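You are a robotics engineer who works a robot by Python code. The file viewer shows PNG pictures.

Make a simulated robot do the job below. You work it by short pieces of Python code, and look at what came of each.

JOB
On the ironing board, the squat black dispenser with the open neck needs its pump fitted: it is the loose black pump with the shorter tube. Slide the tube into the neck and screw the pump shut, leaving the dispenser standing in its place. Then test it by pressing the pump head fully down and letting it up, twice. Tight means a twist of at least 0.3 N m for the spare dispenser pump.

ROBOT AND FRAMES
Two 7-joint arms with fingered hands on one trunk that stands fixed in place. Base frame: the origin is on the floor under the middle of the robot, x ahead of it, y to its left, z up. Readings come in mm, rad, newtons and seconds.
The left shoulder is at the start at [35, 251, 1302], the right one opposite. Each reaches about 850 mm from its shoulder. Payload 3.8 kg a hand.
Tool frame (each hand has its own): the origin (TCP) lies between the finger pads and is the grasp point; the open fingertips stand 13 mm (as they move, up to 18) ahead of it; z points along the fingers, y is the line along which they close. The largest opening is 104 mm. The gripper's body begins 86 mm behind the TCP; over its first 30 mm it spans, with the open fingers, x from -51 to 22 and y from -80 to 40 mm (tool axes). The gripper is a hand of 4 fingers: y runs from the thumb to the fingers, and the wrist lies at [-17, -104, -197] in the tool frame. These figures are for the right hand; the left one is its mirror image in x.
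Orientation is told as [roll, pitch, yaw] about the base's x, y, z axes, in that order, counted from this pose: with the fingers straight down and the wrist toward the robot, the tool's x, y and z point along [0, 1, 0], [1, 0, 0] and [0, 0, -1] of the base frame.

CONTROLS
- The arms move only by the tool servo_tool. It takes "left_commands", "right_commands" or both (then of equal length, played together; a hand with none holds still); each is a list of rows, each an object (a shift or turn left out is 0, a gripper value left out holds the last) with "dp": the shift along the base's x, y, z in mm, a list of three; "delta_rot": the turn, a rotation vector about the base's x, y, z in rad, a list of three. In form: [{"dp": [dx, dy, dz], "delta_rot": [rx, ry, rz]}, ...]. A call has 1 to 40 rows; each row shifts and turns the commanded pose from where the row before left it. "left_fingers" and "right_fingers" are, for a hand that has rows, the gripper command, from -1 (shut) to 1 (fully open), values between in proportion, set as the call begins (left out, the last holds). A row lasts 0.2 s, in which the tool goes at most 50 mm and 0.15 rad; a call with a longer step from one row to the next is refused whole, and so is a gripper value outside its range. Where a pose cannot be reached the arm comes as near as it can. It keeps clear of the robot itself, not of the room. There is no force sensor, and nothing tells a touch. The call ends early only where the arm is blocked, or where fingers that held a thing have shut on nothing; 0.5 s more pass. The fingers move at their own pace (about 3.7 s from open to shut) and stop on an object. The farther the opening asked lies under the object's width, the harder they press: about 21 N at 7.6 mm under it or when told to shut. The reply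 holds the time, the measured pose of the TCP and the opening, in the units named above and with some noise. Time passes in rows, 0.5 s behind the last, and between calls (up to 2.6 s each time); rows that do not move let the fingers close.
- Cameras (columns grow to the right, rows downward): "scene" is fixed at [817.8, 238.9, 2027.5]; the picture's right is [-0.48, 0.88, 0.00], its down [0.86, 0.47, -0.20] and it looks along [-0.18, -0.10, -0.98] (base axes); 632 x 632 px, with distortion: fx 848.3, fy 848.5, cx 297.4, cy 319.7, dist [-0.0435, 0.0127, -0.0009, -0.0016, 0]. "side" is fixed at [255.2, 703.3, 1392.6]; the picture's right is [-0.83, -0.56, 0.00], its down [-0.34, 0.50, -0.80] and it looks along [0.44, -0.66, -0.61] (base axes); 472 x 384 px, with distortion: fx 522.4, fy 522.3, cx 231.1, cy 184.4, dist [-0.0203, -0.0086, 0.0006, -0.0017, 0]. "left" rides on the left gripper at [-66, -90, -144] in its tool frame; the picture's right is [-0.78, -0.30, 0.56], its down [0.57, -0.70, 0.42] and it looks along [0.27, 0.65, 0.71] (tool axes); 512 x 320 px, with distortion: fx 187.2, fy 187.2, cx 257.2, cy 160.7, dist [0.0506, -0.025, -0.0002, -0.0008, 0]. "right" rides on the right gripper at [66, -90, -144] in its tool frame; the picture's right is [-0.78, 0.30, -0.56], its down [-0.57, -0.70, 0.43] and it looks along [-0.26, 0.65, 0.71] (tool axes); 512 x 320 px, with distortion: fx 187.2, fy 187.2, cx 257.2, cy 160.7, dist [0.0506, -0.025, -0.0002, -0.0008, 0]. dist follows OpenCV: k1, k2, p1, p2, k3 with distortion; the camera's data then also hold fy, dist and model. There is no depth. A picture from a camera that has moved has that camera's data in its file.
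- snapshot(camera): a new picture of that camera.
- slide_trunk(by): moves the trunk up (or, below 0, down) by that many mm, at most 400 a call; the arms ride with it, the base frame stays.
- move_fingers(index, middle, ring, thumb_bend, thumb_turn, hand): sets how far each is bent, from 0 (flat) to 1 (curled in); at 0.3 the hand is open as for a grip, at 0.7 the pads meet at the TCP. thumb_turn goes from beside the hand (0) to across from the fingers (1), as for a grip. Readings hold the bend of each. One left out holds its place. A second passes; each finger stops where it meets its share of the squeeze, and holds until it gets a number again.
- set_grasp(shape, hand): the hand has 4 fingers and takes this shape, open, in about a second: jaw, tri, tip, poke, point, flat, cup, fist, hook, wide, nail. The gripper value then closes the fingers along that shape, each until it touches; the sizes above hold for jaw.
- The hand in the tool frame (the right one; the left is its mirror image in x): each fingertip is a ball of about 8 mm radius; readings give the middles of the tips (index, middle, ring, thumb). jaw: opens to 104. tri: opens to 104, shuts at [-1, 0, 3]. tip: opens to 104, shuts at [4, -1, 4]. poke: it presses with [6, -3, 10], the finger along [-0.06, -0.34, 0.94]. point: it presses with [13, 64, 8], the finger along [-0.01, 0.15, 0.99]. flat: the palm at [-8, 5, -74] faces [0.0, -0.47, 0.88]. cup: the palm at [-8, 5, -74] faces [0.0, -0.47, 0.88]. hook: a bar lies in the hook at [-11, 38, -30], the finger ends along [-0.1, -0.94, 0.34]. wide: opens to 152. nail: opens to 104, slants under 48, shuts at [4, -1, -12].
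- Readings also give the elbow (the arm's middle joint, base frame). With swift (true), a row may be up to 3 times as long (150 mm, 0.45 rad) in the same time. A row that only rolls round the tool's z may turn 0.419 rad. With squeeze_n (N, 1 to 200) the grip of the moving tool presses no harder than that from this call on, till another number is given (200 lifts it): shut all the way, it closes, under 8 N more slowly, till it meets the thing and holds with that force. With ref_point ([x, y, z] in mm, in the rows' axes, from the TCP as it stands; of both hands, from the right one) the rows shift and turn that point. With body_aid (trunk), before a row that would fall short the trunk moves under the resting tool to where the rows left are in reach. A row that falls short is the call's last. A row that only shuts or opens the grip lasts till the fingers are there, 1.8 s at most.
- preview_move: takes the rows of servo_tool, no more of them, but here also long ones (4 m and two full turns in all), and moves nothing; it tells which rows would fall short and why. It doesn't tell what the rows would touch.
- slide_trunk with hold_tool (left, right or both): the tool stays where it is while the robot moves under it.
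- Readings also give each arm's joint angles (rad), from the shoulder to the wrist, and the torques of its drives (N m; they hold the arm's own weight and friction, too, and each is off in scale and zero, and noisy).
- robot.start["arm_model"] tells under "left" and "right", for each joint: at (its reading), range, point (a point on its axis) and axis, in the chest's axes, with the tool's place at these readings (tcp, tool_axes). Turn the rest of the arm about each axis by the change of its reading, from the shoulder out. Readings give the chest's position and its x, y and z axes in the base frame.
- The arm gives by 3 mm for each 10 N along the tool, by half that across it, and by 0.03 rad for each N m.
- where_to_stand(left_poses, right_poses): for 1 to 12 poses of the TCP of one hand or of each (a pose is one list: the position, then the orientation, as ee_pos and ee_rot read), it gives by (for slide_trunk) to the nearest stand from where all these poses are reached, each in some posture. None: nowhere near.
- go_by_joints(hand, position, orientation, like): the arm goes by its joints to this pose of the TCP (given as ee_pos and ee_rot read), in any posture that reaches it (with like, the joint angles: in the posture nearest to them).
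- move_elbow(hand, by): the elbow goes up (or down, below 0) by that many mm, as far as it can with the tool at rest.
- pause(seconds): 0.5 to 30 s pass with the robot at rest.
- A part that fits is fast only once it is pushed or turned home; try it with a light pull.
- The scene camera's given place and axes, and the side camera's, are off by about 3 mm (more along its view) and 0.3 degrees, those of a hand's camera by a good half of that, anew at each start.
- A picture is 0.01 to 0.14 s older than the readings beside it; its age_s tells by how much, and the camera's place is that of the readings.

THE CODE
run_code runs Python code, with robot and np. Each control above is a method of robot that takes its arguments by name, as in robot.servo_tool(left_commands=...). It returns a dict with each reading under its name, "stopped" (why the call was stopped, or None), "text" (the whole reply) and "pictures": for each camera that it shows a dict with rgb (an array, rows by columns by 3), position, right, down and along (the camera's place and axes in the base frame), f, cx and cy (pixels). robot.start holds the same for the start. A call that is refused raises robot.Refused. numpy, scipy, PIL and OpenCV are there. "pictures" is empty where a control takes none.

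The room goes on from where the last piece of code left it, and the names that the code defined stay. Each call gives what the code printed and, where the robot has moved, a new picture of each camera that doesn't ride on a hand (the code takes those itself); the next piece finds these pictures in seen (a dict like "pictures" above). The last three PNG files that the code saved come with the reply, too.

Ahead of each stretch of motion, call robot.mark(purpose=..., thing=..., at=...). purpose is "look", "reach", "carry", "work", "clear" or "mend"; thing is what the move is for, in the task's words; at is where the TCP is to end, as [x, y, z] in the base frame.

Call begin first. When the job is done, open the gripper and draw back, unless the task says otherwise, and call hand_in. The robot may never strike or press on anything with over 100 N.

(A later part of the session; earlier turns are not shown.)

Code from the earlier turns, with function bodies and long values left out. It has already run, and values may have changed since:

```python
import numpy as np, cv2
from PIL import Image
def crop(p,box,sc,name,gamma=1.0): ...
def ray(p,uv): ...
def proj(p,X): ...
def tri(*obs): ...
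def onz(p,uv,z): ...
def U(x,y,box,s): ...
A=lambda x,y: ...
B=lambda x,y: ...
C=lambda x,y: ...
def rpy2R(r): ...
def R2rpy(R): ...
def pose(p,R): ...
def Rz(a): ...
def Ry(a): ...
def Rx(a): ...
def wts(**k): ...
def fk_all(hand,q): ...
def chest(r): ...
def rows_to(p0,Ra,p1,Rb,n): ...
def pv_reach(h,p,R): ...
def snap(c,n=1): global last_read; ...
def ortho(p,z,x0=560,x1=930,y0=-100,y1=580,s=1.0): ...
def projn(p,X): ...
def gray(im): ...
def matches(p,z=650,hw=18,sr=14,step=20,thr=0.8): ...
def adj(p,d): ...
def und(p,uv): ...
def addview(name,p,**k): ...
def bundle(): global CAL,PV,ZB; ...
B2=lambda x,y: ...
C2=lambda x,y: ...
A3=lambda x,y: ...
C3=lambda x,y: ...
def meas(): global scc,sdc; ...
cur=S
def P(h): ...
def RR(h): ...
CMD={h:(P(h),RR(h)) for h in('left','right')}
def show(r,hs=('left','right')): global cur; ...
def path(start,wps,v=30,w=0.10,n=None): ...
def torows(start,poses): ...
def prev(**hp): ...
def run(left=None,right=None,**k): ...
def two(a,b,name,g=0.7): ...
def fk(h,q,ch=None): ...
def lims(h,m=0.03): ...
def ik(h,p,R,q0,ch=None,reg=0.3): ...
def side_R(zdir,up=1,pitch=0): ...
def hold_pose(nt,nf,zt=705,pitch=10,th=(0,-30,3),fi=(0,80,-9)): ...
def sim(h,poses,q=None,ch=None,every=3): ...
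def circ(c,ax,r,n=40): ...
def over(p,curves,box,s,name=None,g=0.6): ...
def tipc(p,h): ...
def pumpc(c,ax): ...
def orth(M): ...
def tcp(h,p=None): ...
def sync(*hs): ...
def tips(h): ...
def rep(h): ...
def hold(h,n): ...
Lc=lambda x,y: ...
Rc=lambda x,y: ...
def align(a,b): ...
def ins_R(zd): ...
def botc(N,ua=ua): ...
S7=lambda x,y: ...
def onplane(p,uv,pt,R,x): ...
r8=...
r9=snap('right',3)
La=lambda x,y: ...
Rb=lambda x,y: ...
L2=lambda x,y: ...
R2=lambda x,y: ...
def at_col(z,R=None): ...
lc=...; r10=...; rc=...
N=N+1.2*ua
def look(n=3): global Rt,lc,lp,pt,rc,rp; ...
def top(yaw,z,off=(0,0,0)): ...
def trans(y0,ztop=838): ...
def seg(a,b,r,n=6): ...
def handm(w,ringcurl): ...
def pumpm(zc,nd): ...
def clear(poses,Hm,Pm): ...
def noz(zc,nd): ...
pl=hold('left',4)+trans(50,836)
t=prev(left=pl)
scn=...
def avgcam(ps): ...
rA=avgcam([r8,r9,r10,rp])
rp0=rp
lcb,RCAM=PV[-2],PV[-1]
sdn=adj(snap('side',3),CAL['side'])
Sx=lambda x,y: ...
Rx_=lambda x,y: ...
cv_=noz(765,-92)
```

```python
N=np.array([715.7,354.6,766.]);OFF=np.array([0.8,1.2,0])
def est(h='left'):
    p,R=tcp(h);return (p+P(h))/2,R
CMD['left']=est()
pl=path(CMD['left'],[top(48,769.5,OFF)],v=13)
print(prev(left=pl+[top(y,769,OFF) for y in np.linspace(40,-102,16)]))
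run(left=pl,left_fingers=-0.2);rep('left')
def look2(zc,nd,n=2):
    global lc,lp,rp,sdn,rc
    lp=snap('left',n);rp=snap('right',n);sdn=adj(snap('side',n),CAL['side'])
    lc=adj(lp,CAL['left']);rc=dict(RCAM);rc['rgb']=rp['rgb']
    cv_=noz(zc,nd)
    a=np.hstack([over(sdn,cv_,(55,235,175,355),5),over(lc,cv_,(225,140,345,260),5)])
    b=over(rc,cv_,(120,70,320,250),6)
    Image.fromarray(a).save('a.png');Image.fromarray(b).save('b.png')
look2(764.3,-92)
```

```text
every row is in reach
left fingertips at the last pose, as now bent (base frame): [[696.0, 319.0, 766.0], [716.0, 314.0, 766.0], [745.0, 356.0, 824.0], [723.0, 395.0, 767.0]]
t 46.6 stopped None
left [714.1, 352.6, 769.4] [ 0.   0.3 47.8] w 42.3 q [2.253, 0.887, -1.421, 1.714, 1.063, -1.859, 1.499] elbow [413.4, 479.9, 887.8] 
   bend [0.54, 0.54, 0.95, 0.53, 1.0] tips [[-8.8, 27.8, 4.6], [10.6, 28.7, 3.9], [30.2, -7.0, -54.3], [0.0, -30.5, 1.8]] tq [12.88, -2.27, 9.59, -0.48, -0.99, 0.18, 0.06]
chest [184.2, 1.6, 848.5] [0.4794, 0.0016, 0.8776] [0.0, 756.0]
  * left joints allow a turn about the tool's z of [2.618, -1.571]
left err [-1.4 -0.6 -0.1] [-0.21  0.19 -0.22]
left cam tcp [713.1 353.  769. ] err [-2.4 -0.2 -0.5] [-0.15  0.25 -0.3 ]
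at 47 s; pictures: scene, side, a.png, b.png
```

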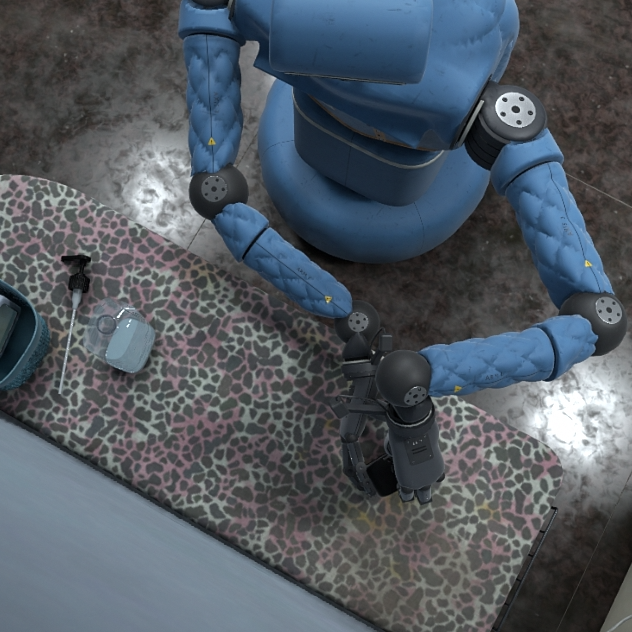

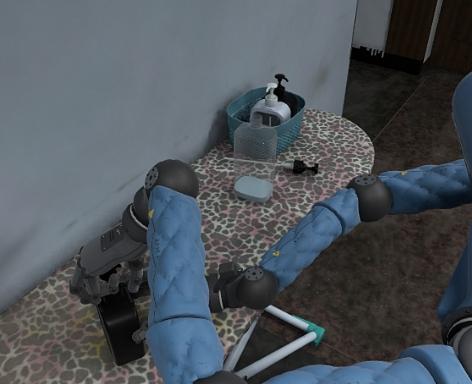

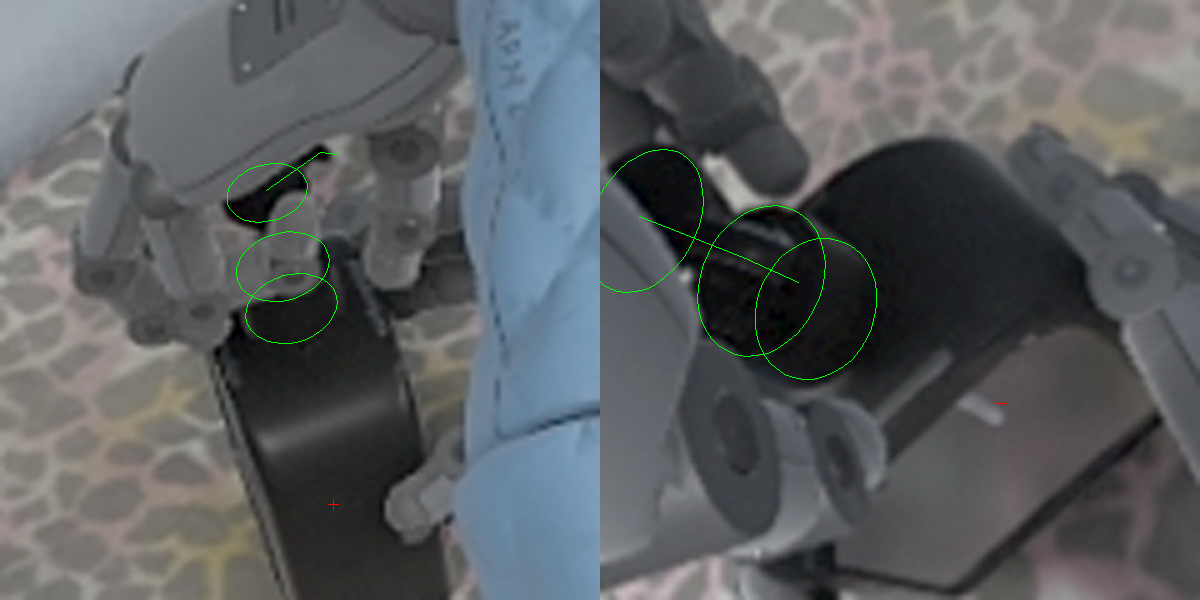

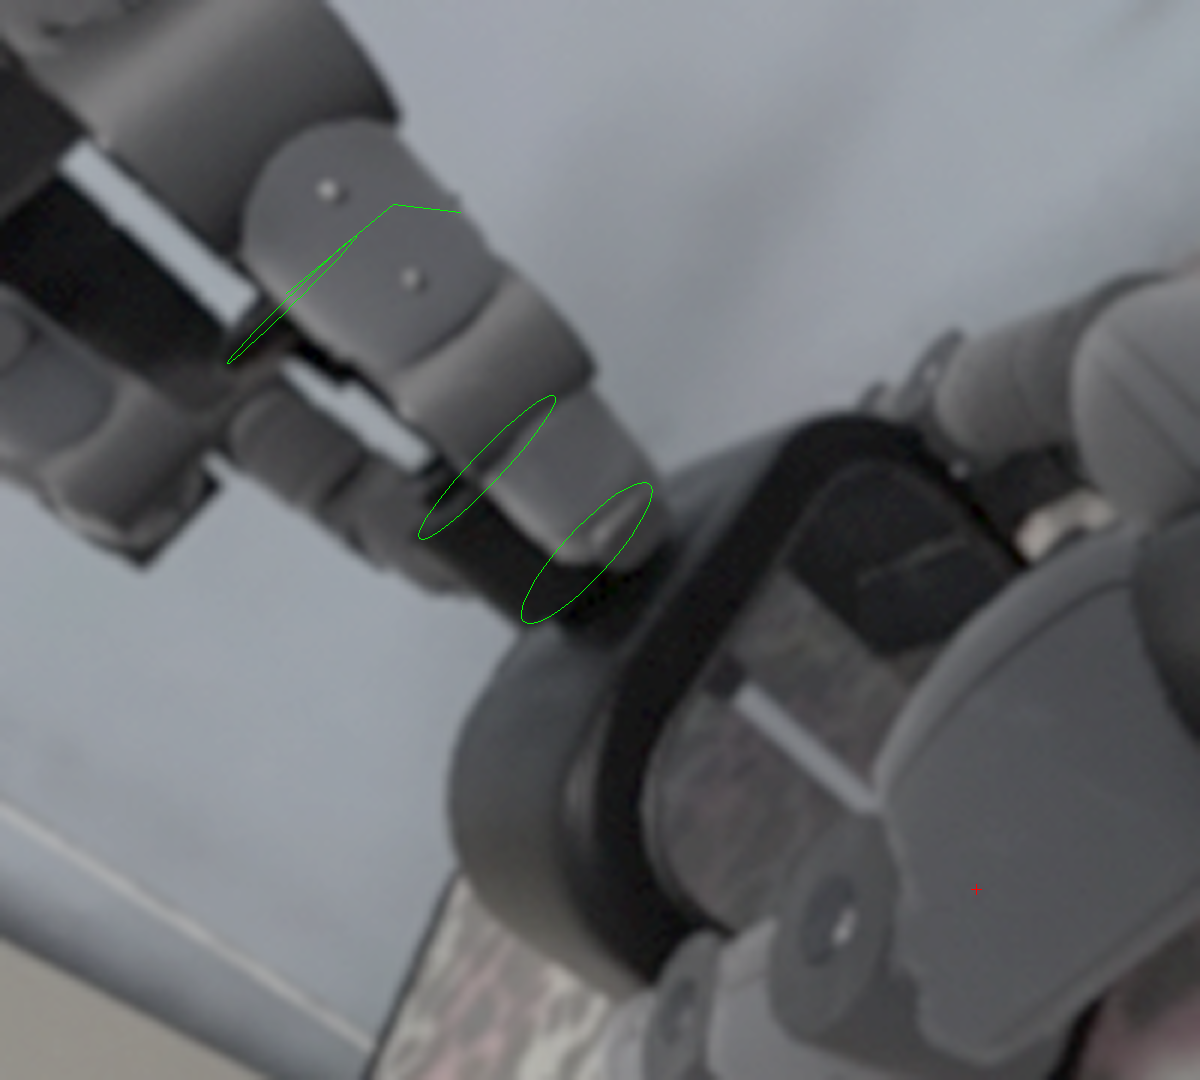

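```python
CMD['left']=(CMD['left'][0]+[-1.7,-0.4,-0.2],CMD['left'][1])
robot.mark(purpose='work',thing='screw the pump shut',at=[715.7,354.6,767])
run(left=[top(48,769.5,OFF)]*4,left_fingers=-1,squeeze_n=15);rep('left')
def stroke(y0,y1,z0,z1,step=10,off=None):
    off=OFF if off is None else off
    n=int(np.ceil(abs(y1-y0)/step))+2
    sp=np.minimum(1,np.minimum(np.arange(n)+1,n-np.arange(n))/3.);u=np.cumsum(sp)/sp.sum()
    return [top(y0+(y1-y0)*f,z0+(z1-z0)*f,off) for f in u]
LOG=[('closed1',cur)]
if 20<cur['left_width']<30:
    run(left=stroke(48,-100,768.5,766.8));rep('left');rep('right');LOG.append(('end1',cur))
look2(762.8,-92-148)
```

```text
t 47.9 stopped None
left [716.8, 352.4, 770.5] [ 0.   0.3 47.8] w 26.6 q [2.253, 0.883, -1.421, 1.702, 1.059, -1.855, 1.494] elbow [417.6, 481.1, 889.3] 
   bend [0.62, 0.61, 0.96, 0.59, 1.0] tips [[-7.9, 18.7, 4.4], [10.7, 19.7, 4.5], [30.4, -6.9, -55.0], [0.2, -22.3, 2.0]] tq [13.11, -1.4, 9.66, 0.12, -0.83, 0.19, 0.02]
chest [184.3, 1.7, 848.4] [0.4796, 0.0016, 0.8775] [0.0, 756.0]
  * left joints allow a turn about the tool's z of [2.618, -1.571]
left err [ 1.3 -0.8  1. ] [-0.21  0.19 -0.22]
left cam tcp [717.5 352.5 769.8] err [ 2.  -0.7  0.3] [-0.13  0.07 -0.3 ]
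t 51.7 stopped None
left [715.0, 356.5, 769.2] [   0.3   -0.6 -100.6] w 23.2 q [2.155, 0.682, -1.178, 0.74, 1.974, -1.936, -1.484] elbow [459.8, 430.6, 877.3] 
   bend [0.63, 0.62, 1.0, 0.61, 1.0] tips [[-8.4, 18.1, 3.4], [10.9, 19.5, 3.5], [29.9, -4.5, -63.9], [0.1, -20.8, 2.9]] tq [14.35, -0.7, 5.08, 0.58, -0.22, 0.76, -0.14]
chest [183.7, 1.6, 848.9] [0.4786, 0.0015, 0.878] [0.0, 756.0]
  * left joints allow a turn about the tool's z of [0.175, -4.014]
left err [-0.1  0.6  2.4] [-0.63 -0.24 -0.55]
left cam tcp [714.6 355.6 767.1] err [-0.5 -0.3  0.3] [-0.77 -0.36 -0.59]
right cam tcp [706.5 349.  706.6] err [ 1.8 -2.5  0.2] [ 0.09  0.12 -0.17]
at 52 s; pictures: scene, side, a.png, b.png
```

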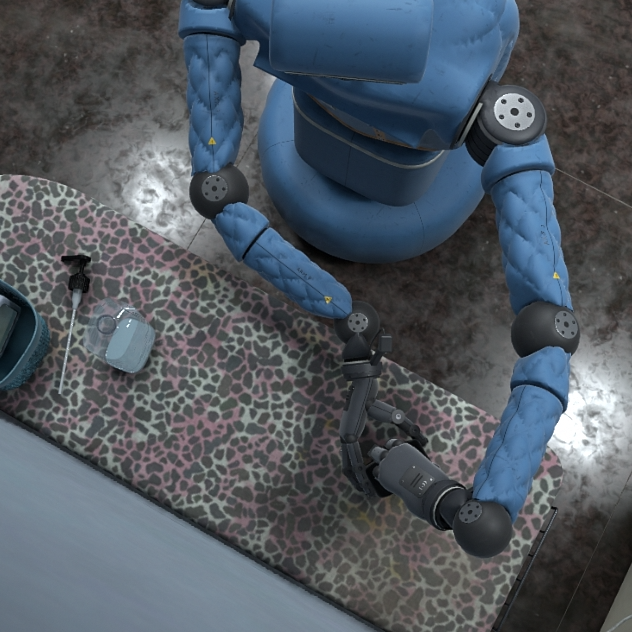

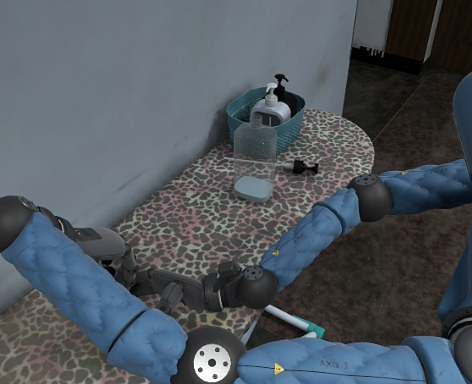

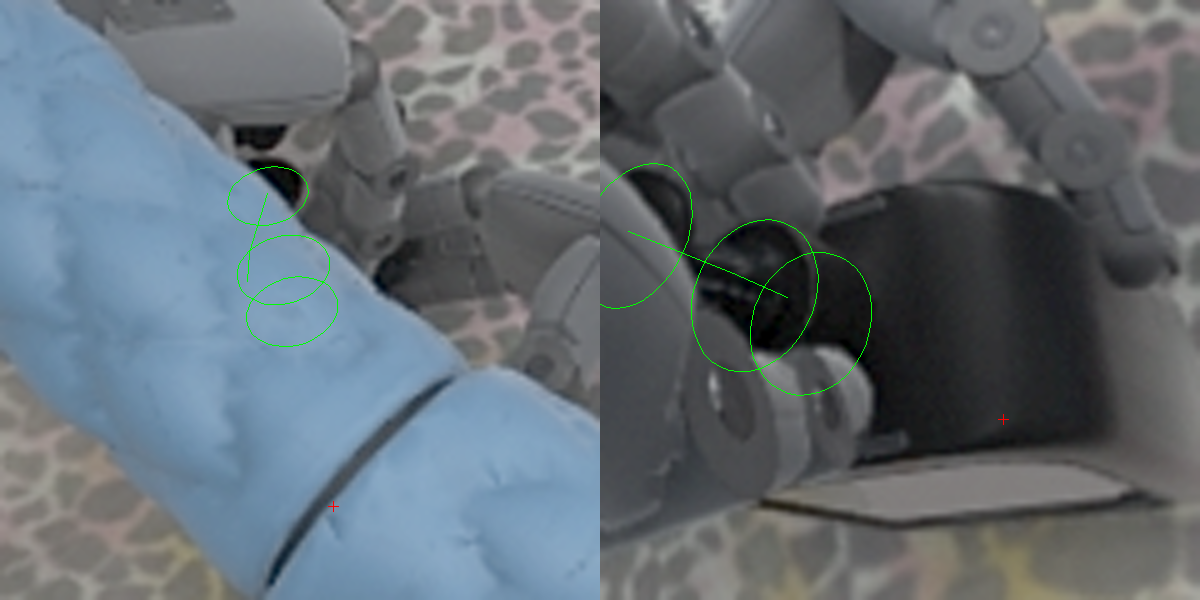

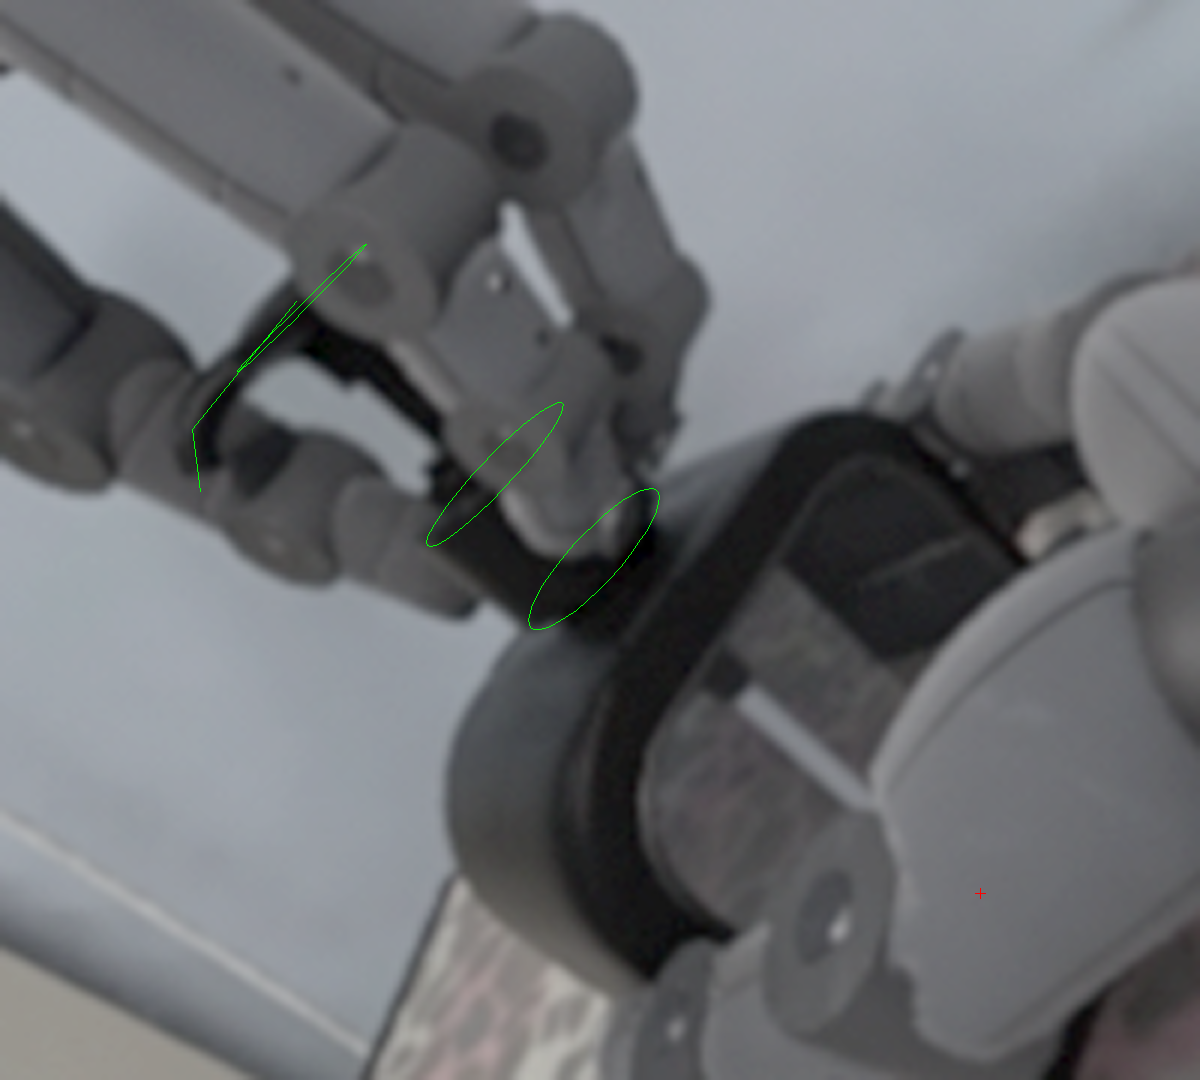

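```python
def track(p,ref=None):
    ref=rp0 if ref is None else ref
    def sh(box,sr=7):
        f=lambda im,b:cv2.resize(gray(im)[b[1]:b[3],b[0]:b[2]],None,fx=10,fy=10,interpolation=cv2.INTER_CUBIC)
        m=cv2.matchTemplate(f(p['rgb'],(box[0]-sr,box[1]-sr,box[2]+sr,box[3]+sr)),f(ref['rgb'],box),cv2.TM_CCOEFF_NORMED)
        a,b=np.unravel_index(m.argmax(),m.shape);return np.array([b,a])/10-sr,round(float(m.max()),2)
    t_,c1=sh((240,182,249,191));b_,c2=sh((245,134,275,160));b2,c3=sh((190,190,215,230))
    g=np.diff(projn(RCAM,[np.r_[N[:2],720],np.r_[N[:2],719]]),axis=0)[0]
    print('tube shift',t_.round(1),c1,'bottle',b_.round(1),b2.round(1),c2,c3,'sunk mm',round(float((t_-(b_+b2)/2)@g/(g@g)),2))
track(rp)
bk=stroke(-100,48,766.8,768,step=16)
print([int(clear([b],handm(max(42,104-5.6*(i+2)),False),pumpm(763.6,117)[12:])[0]) for i,b in enumerate(bk)])
show(robot.set_grasp(shape='jaw',hand='left'),['left']);LOG.append(('open1',cur));rep('left')
rpo=snap('right',3);track(rpo)
t=prev(left=bk);print(t)
if 'short' not in t:
    run(left=bk,left_fingers=-0.2);rep('left');LOG.append(('pre2',cur))
look2(763.6,117);track(rp)
```

```text
tube shift [0.4 0.3] 1.0 bottle [-0.1 -0.4] [-0.2 -0.3] 1.0 0.99 sunk mm 0.93
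[14, 10, 5, 5, 8, 14, 17, 17, 15, 14, 14, 14]
t 52.6 stopped None
left [716.4, 356.0, 768.6] [ 2.000e-01 -1.000e-01 -1.004e+02] w 96.2 q [2.155, 0.681, -1.18, 0.74, 1.969, -1.936, -1.482] elbow [461.3, 431.5, 877.5] 
   bend [0.32, 0.32, 0.34, 0.33, 0.98] tips [[-12.4, 57.4, 2.3], [10.9, 57.2, 5.1], [34.0, 55.1, 1.4], [-0.5, -57.4, 2.3]] tq [15.8, -0.6, 6.89, 1.58, 0.9, 0.02, 0.08]
chest [184.3, 1.7, 848.7] [0.4793, 0.0016, 0.8777] [0.0, 756.0]
left cam tcp [716.1 355.1 767.4] err [ 1.  -0.8  0.6] [-0.26 -0.08 -0.5 ]
tube shift [0.9 0.8] 1.0 bottle [0.5 0.9] [-0.1  0. ] 0.87 1.0 sunk mm 0.84
every row is in reach
left fingertips at the last pose, as now bent (base frame): [[763.0, 387.0, 766.0], [747.0, 403.0, 765.0], [728.0, 417.0, 768.0], [678.0, 311.0, 767.0]]
t 55.5 stopped None
left [716.3, 353.8, 769.1] [ 0.1  0.2 47.8] w 42.0 q [2.271, 0.885, -1.454, 1.705, 1.07, -1.841, 1.506] elbow [420.0, 480.7, 893.5] 
   bend [0.54, 0.54, 0.54, 0.54, 1.0] tips [[-8.6, 27.1, 4.2], [11.4, 28.8, 4.2], [32.6, 29.2, 0.4], [-0.3, -30.4, 3.3]] tq [12.67, -1.91, 9.46, -0.48, -0.96, 0.11, 0.03]
chest [183.9, 1.6, 848.9] [0.4788, 0.0016, 0.8779] [0.0, 756.0]
  * left joints allow a turn about the tool's z of [2.618, -1.571]
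left err [0.8 0.6 1.1] [-0.09  0.16 -0.16]
left cam tcp [716.3 353.9 767.4] err [ 0.9  0.7 -0.6] [ 0.01  0.08 -0.14]
tube shift [0.8 0.8] 1.0 bottle [ 0.  -0.1] [-0.1  0.2] 1.0 1.0 sunk mm 1.26
at 55 s; pictures: scene, side, a.png, b.png
```

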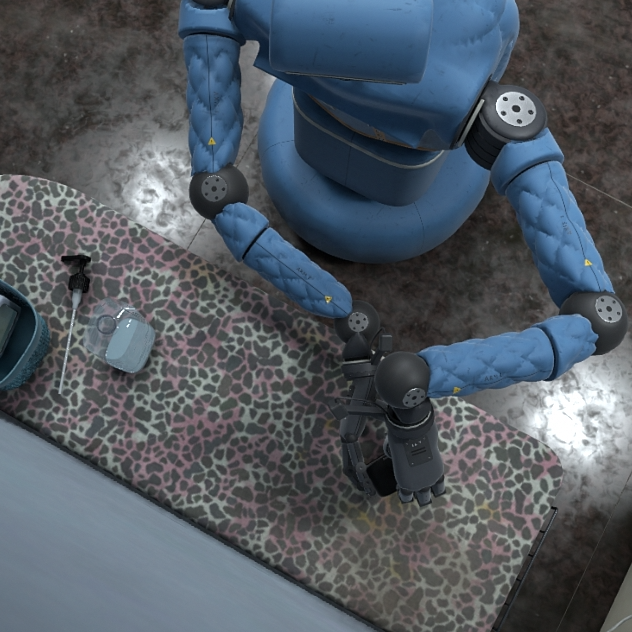

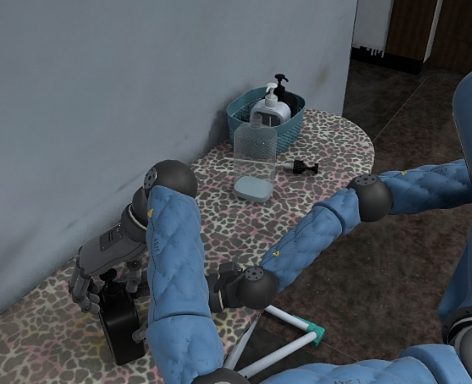

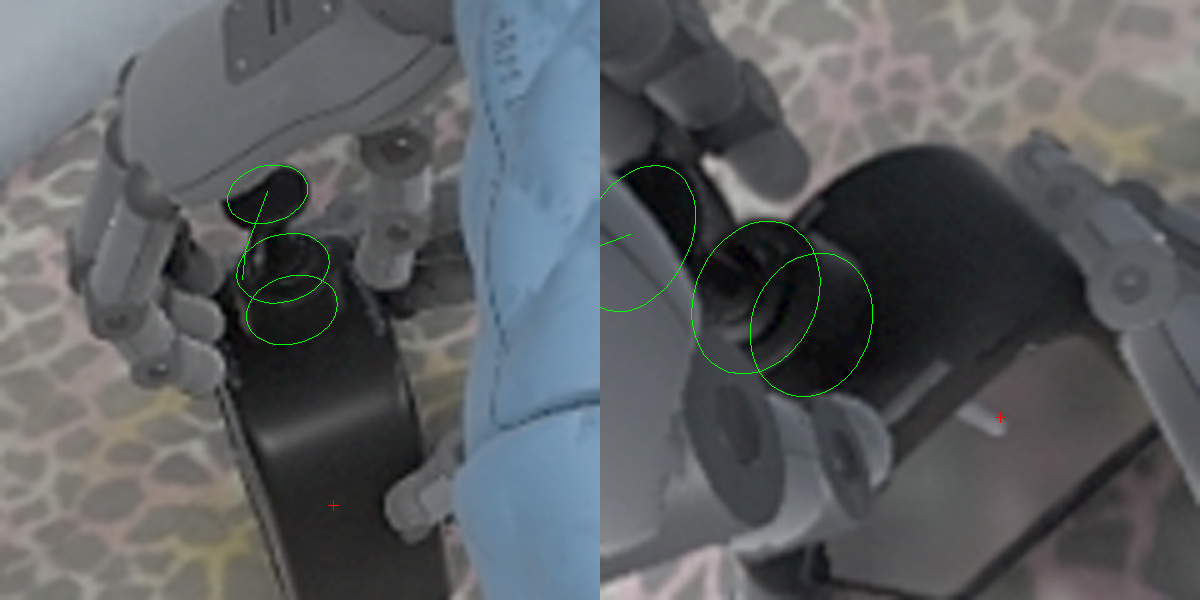

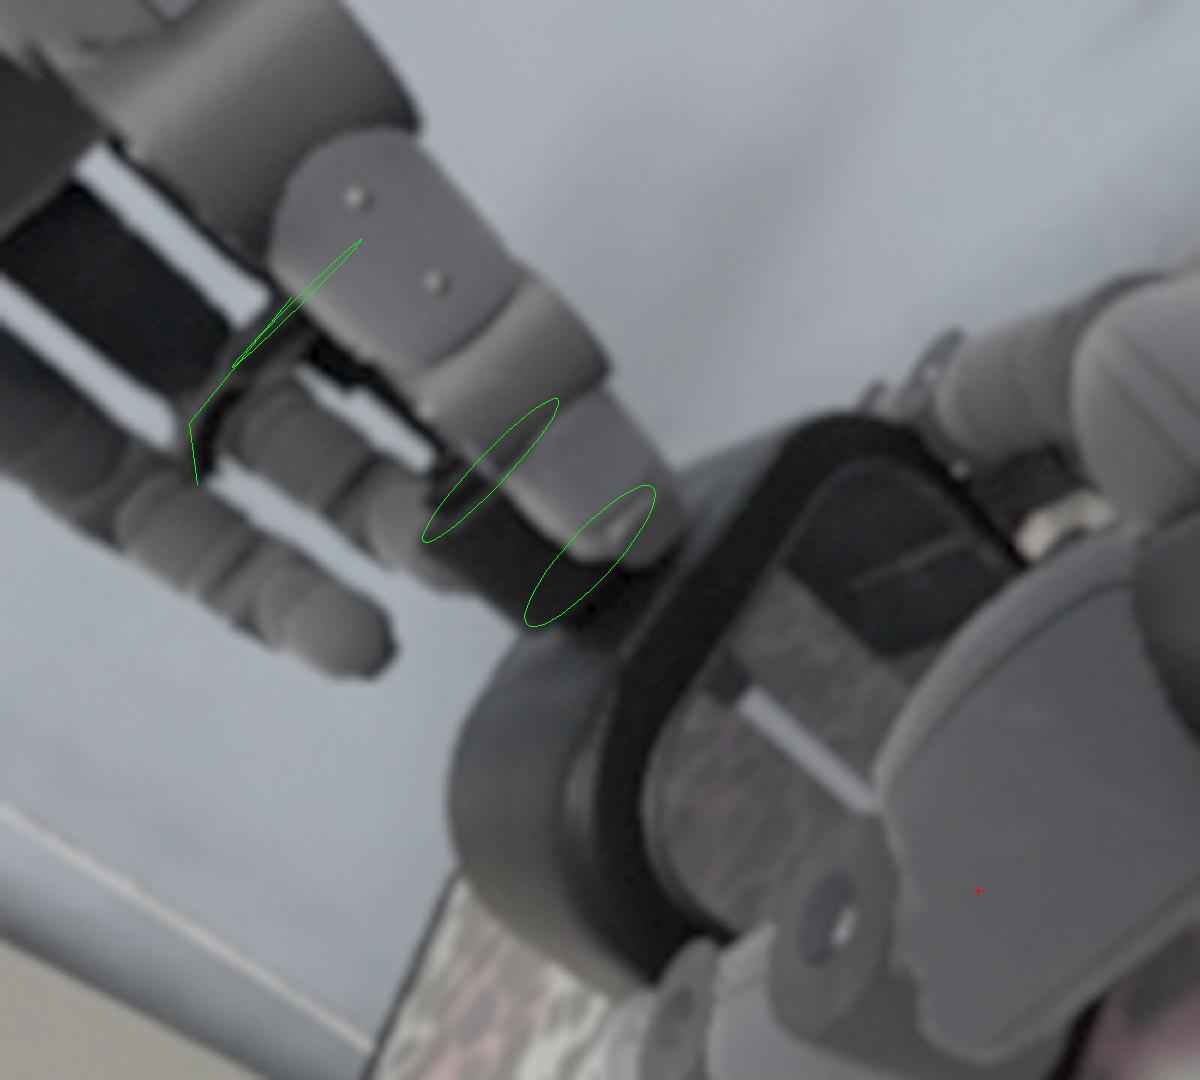

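```python
def wrench(ra,rb,h='left'):
    q=ra[h+'_joint angles'];p,R,Pj,Ax=fk(h,q,chest(ra))
    J=np.vstack([np.cross(Ax,p-Pj).T/1000,Ax.T]);d=np.array(ra[h+'_joint torques'])-rb[h+'_joint torques']
    w=1/np.array([.3,.3,.2,.2,.05,.05,.04])
    Am=J.T*w[:,None];x=np.linalg.lstsq(Am,d*w,rcond=None)[0]
    print(h,'F',x[:3].round(1),'T',x[3:].round(2),'sd',np.sqrt(np.diag(np.linalg.inv(Am.T@Am))).round(2))
LG=dict(LOG);wrench(LG['end1'],LG['open1']);wrench(LG['end1'],LG['open1'],'right')
run(left=[top(48,767.7,OFF)]*4,left_fingers=-1);rep('left');LOG.append(('closed2',cur));wrench(cur,LG['pre2'])
if 20<cur['left_width']<30:
    run(left=stroke(48,-100,767.7,766.3));rep('left');LOG.append(('end2',cur));wrench(cur,LG['open1']);wrench(cur,LG['open1'],'right')
    print(cur['right_fingertips'])
look2(762,117-148);track(rp)
```

```text
left F [12.5  3.6 -2.3] T [ 0.13  1.51 -0.79] sd [2.79 0.85 0.89 0.12 0.52 0.27]
right F [-1.6 -0.2 -1.5] T [ 0.02 -0.16 -0.05] sd [1.09 1.79 0.67 0.13 0.12 0.16]
t 57.2 stopped None
left [716.3, 353.5, 769.1] [ 0.3  0.1 47.8] w 21.2 q [2.271, 0.885, -1.454, 1.705, 1.07, -1.841, 1.504] elbow [417.7, 479.6, 890.0] 
   bend [0.62, 0.61, 0.66, 0.61, 1.0] tips [[-8.2, 18.1, 3.2], [10.4, 20.4, 4.1], [30.6, 13.2, 0.3], [-1.0, -19.8, 3.0]] tq [12.92, -1.93, 9.04, -0.24, -0.91, 0.12, 0.04]
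chest [183.9, 1.6, 849.0] [0.4787, 0.0016, 0.878] [0.0, 756.0]
  * left joints allow a turn about the tool's z of [2.618, -1.571]
left err [0.8 0.3 1.4] [ 0.15  0.25 -0.22]
left cam tcp [716.4 353.6 767.4] err [ 0.9  0.4 -0.3] [ 0.04  0.12 -0.28]
left F [-0.9 -0.2 -0.7] T [ 0.05 -0.21 -0.04] sd [1.13 0.63 0.57 0.12 0.25 0.12]
t 61.0 stopped None
left [716.6, 355.5, 768.1] [-1.000e-01 -4.000e-01 -1.006e+02] w 20.7 q [2.155, 0.674, -1.183, 0.724, 1.972, -1.941, -1.489] elbow [461.9, 429.2, 876.0] 
   bend [0.62, 0.61, 0.66, 0.62, 1.0] tips [[-8.2, 18.1, 3.2], [11.0, 18.8, 4.2], [30.6, 13.2, 0.3], [-1.4, -20.5, 2.8]] tq [15.28, -1.67, 5.82, 1.19, 0.39, 0.61, -0.09]
chest [182.9, 1.2, 849.1] [0.4782, 0.0015, 0.8783] [0.0, 756.0]
  * left joints allow a turn about the tool's z of [0.175, -4.014]
left err [ 1.5 -0.4  1.8] [-0.38  0.13 -0.55]
left cam tcp [715.2 355.7 766.9] err [ 0.  -0.3  0.6] [-0.52  0.08 -0.64]
left F [11.1  1.5 -0.3] T [ 0.13  1.48 -0.81] sd [2.87 0.88 0.9  0.12 0.54 0.27]
right F [-3.1 -0.2 -0.3] T [-0.07 -0.11  0.  ] sd [1.08 1.78 0.66 0.13 0.12 0.16]
[[13.2, 62.4, 1.2], [-10.6, 60.5, 4.3], [-35.4, 58.3, -0.6], [3.7, -49.3, 3.0]]
tube shift [1.4 1. ] 1.0 bottle [ 0.  -0.4] [-0.2 -0.3] 1.0 0.99 sunk mm 2.23
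at 61 s; pictures: scene, side, a.png, b.png
```

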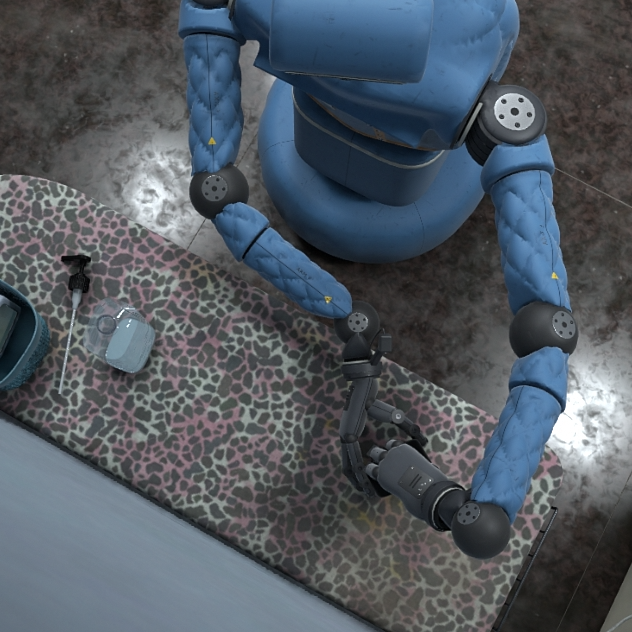

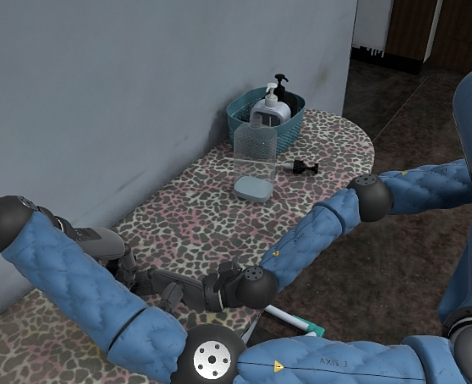

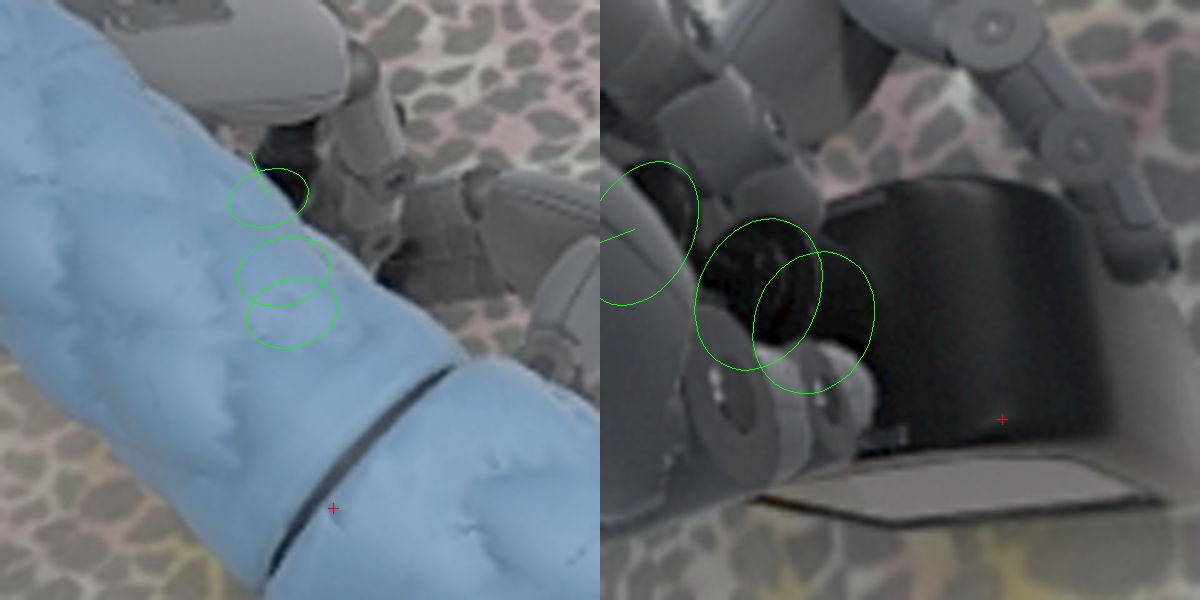

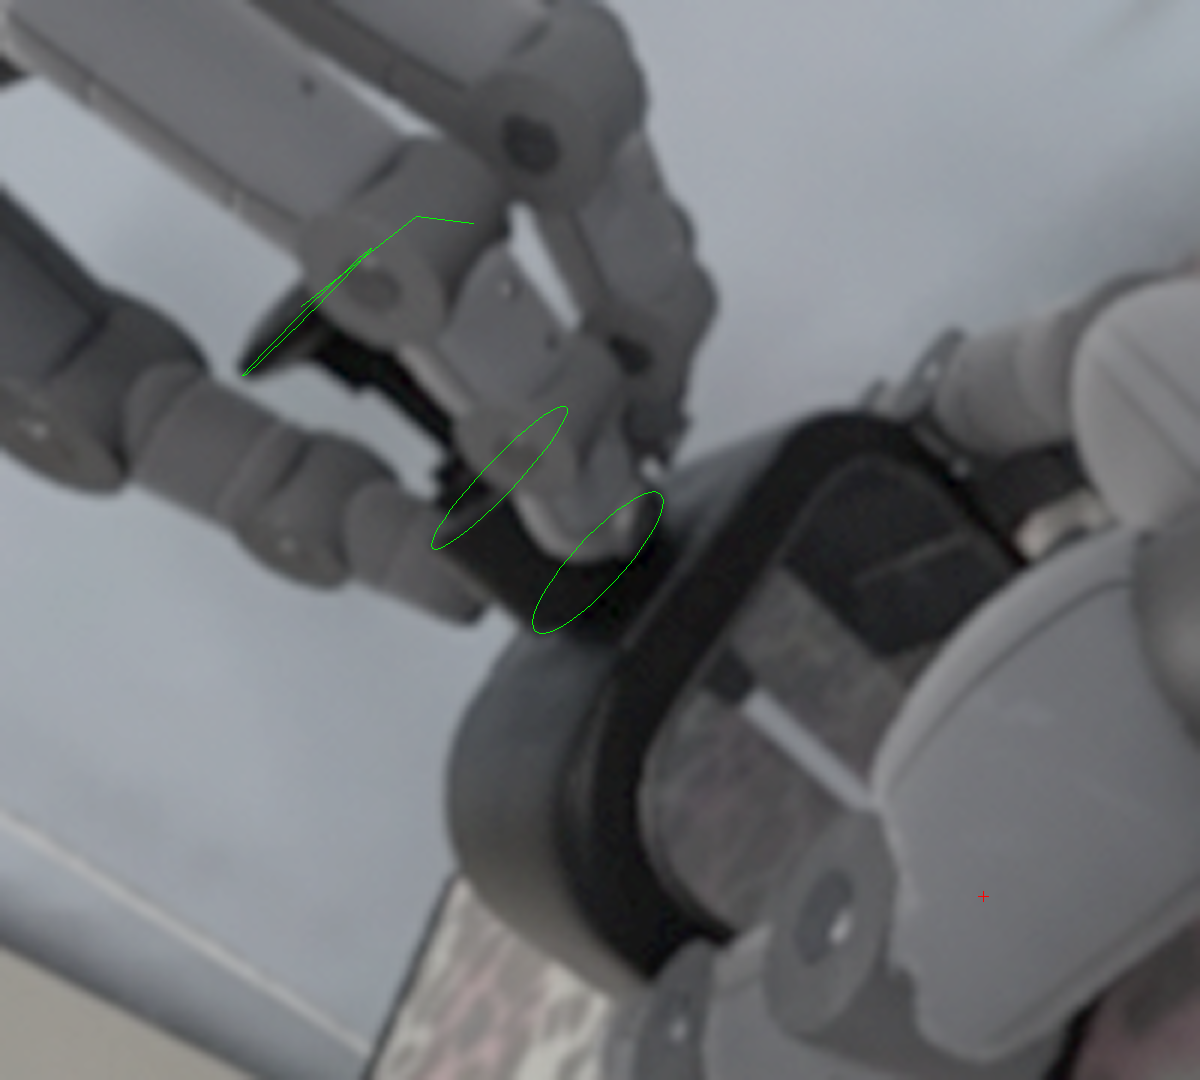

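```python
bk=stroke(-100,48,766.3,766.5,step=16)
print(clear(bk,handm(48,False),pumpm(762,-31)[12:]))
run(left=hold('left',3)+bk,left_fingers=-0.08);rep('left');LOG.append(('pre3',cur))
look2(762,-31);track(rp)
```

```text
[15 15 13  8  7  9  8 11 15 15 15 15]
t 65.5 stopped None
left [715.4, 352.9, 768.0] [ 0.2  0.1 48.1] w 47.6 q [2.276, 0.887, -1.464, 1.712, 1.073, -1.84, 1.517] elbow [417.1, 483.7, 893.2] 
   bend [0.51, 0.51, 0.52, 0.52, 1.0] tips [[-9.8, 32.3, 4.8], [11.0, 32.0, 4.9], [31.3, 32.2, 1.4], [0.1, -33.1, 2.9]] tq [13.57, -2.01, 9.22, -0.8, -1.06, 0.03, 0.06]
chest [183.0, 1.3, 848.8] [0.4786, 0.0016, 0.8781] [0.0, 756.0]
  * left joints allow a turn about the tool's z of [2.793, -1.571]
left err [-0.1 -0.3  1.5] [0.03 0.2  0.13]
left cam tcp [715.2 353.3 765. ] err [-0.2  0.1 -1.5] [ 0.06  0.13 -0.05]
tube shift [1.3 1.4] 0.99 bottle [-0.1  0. ] [-0.1  0. ] 1.0 0.99 sunk mm 2.19
at 65 s; pictures: scene, side, a.png, b.png
```

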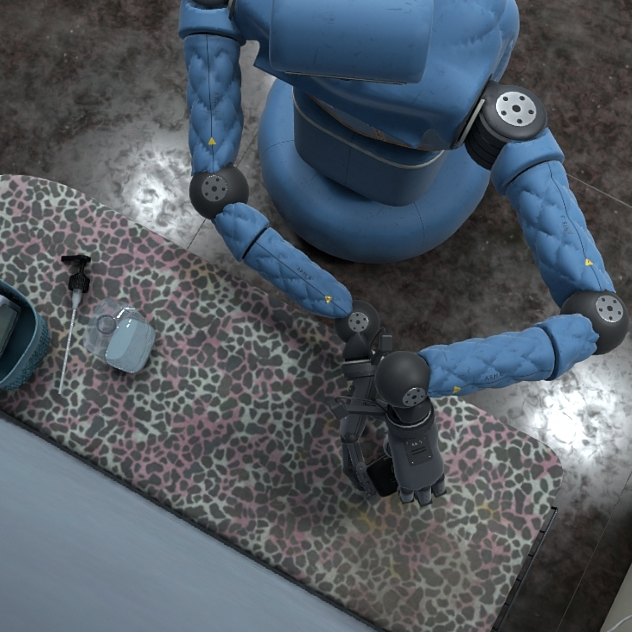

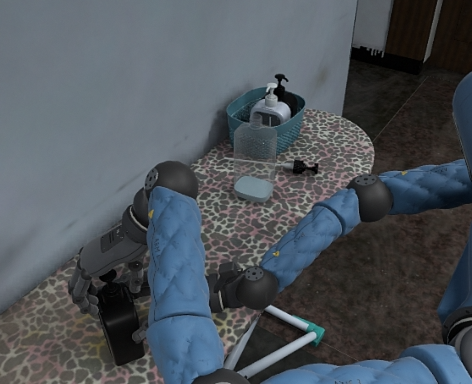

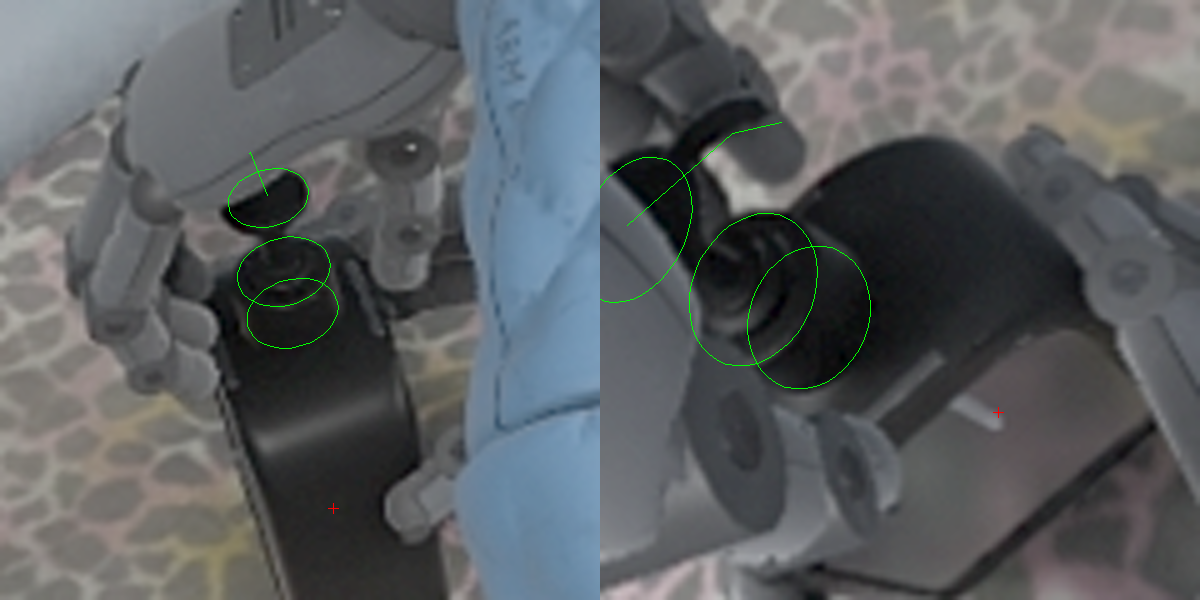

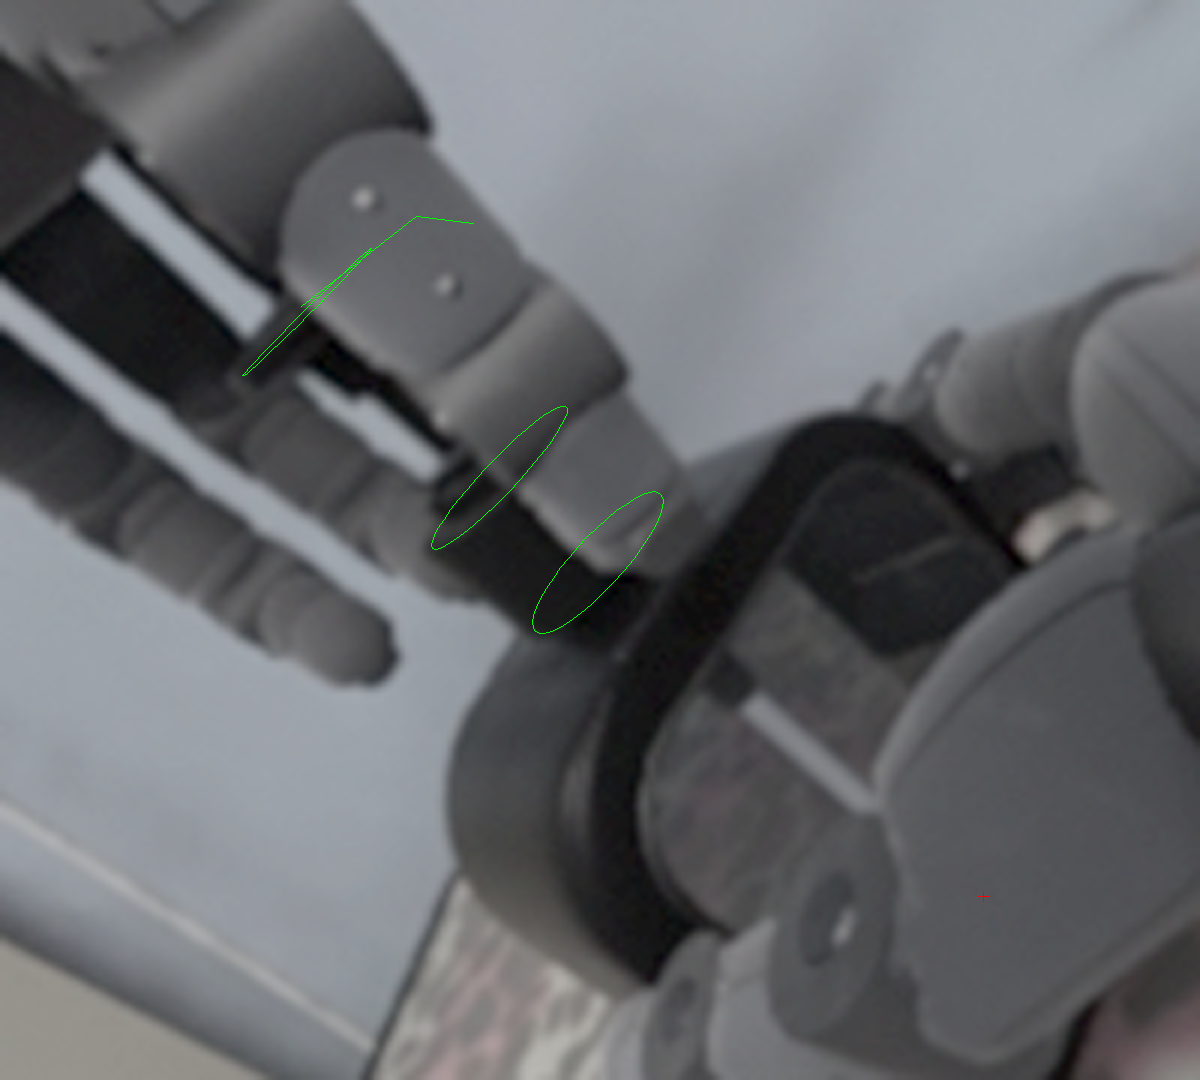

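```python
run(left=[top(48,766.5,OFF)]*3,left_fingers=-1);LOG.append(('closed3',cur))
la=snap('left',2)
def strip(ims,name='c.png',box=(215,140,315,240),s=5):
    Image.fromarray(np.hstack([over(p,[],box,s,g=.5) for p in ims])).save(name)
if 18<cur['left_width']<30:
    run(left=stroke(48,-26,766.5,765.9));rep('left');LOG.append(('mid3',cur))
    print(cur['right_fingertips'],cur['right_joint torques'])
look2(761.4,-27-74);track(rp);strip([la,lp])
```

```text
t 67.3 stopped None
left [716.1, 352.8, 767.2] [ 0.2  0.  48. ] w 19.9 q [2.276, 0.885, -1.466, 1.709, 1.072, -1.838, 1.513] elbow [414.2, 482.9, 891.5] 
   bend [0.61, 0.6, 0.67, 0.62, 1.0] tips [[-8.4, 17.5, 4.1], [10.6, 20.1, 3.7], [29.4, 11.6, 1.0], [0.5, -20.5, 3.1]] tq [13.3, -2.27, 9.9, -0.47, -0.72, 0.06, 0.01]
chest [183.2, 1.3, 848.8] [0.4787, 0.0016, 0.878] [0.0, 756.0]
  * left joints allow a turn about the tool's z of [2.793, -1.571]
left err [ 0.6 -0.4  0.7] [ 0.12  0.13 -0.04]
t 69.6 stopped None
left [715.5, 352.8, 766.3] [ -0.3   0.1 -26. ] w 20.2 q [2.157, 1.101, -1.302, 1.6, 1.588, -1.272, 0.061] elbow [364.2, 524.4, 864.6] 
   bend [0.62, 0.62, 0.67, 0.61, 1.0] tips [[-8.4, 17.5, 4.1], [11.2, 18.8, 3.5], [29.4, 11.6, 1.0], [-1.7, -19.4, 3.0]] tq [11.35, -0.93, 10.41, 0.02, -0.01, 0.71, 0.03]
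chest [183.1, 1.4, 848.6] [0.4788, 0.0017, 0.8779] [0.0, 756.0]
  * left joints allow a turn about the tool's z of [1.396, -2.793]
left err [ 1.2 -1.6  0.4] [-0.21  0.23  0.05]
left cam tcp [716.2 353.3 765.2] err [ 1.9 -1.1 -0.7] [-0.32  0.09 -0.05]
[[12.6, 62.0, 0.1], [-10.6, 60.5, 4.3], [-35.4, 58.3, -0.6], [3.1, -48.9, 2.5]] [14.49, -4.18, 6.48, 2.84, -0.64, 0.24, -0.07]
tube shift [1.7 1.6] 0.99 bottle [-0.1 -0.1] [-0.2 -0.3] 1.0 1.0 sunk mm 2.85
at 70 s; pictures: scene, side, a.png, b.png, c.png
```

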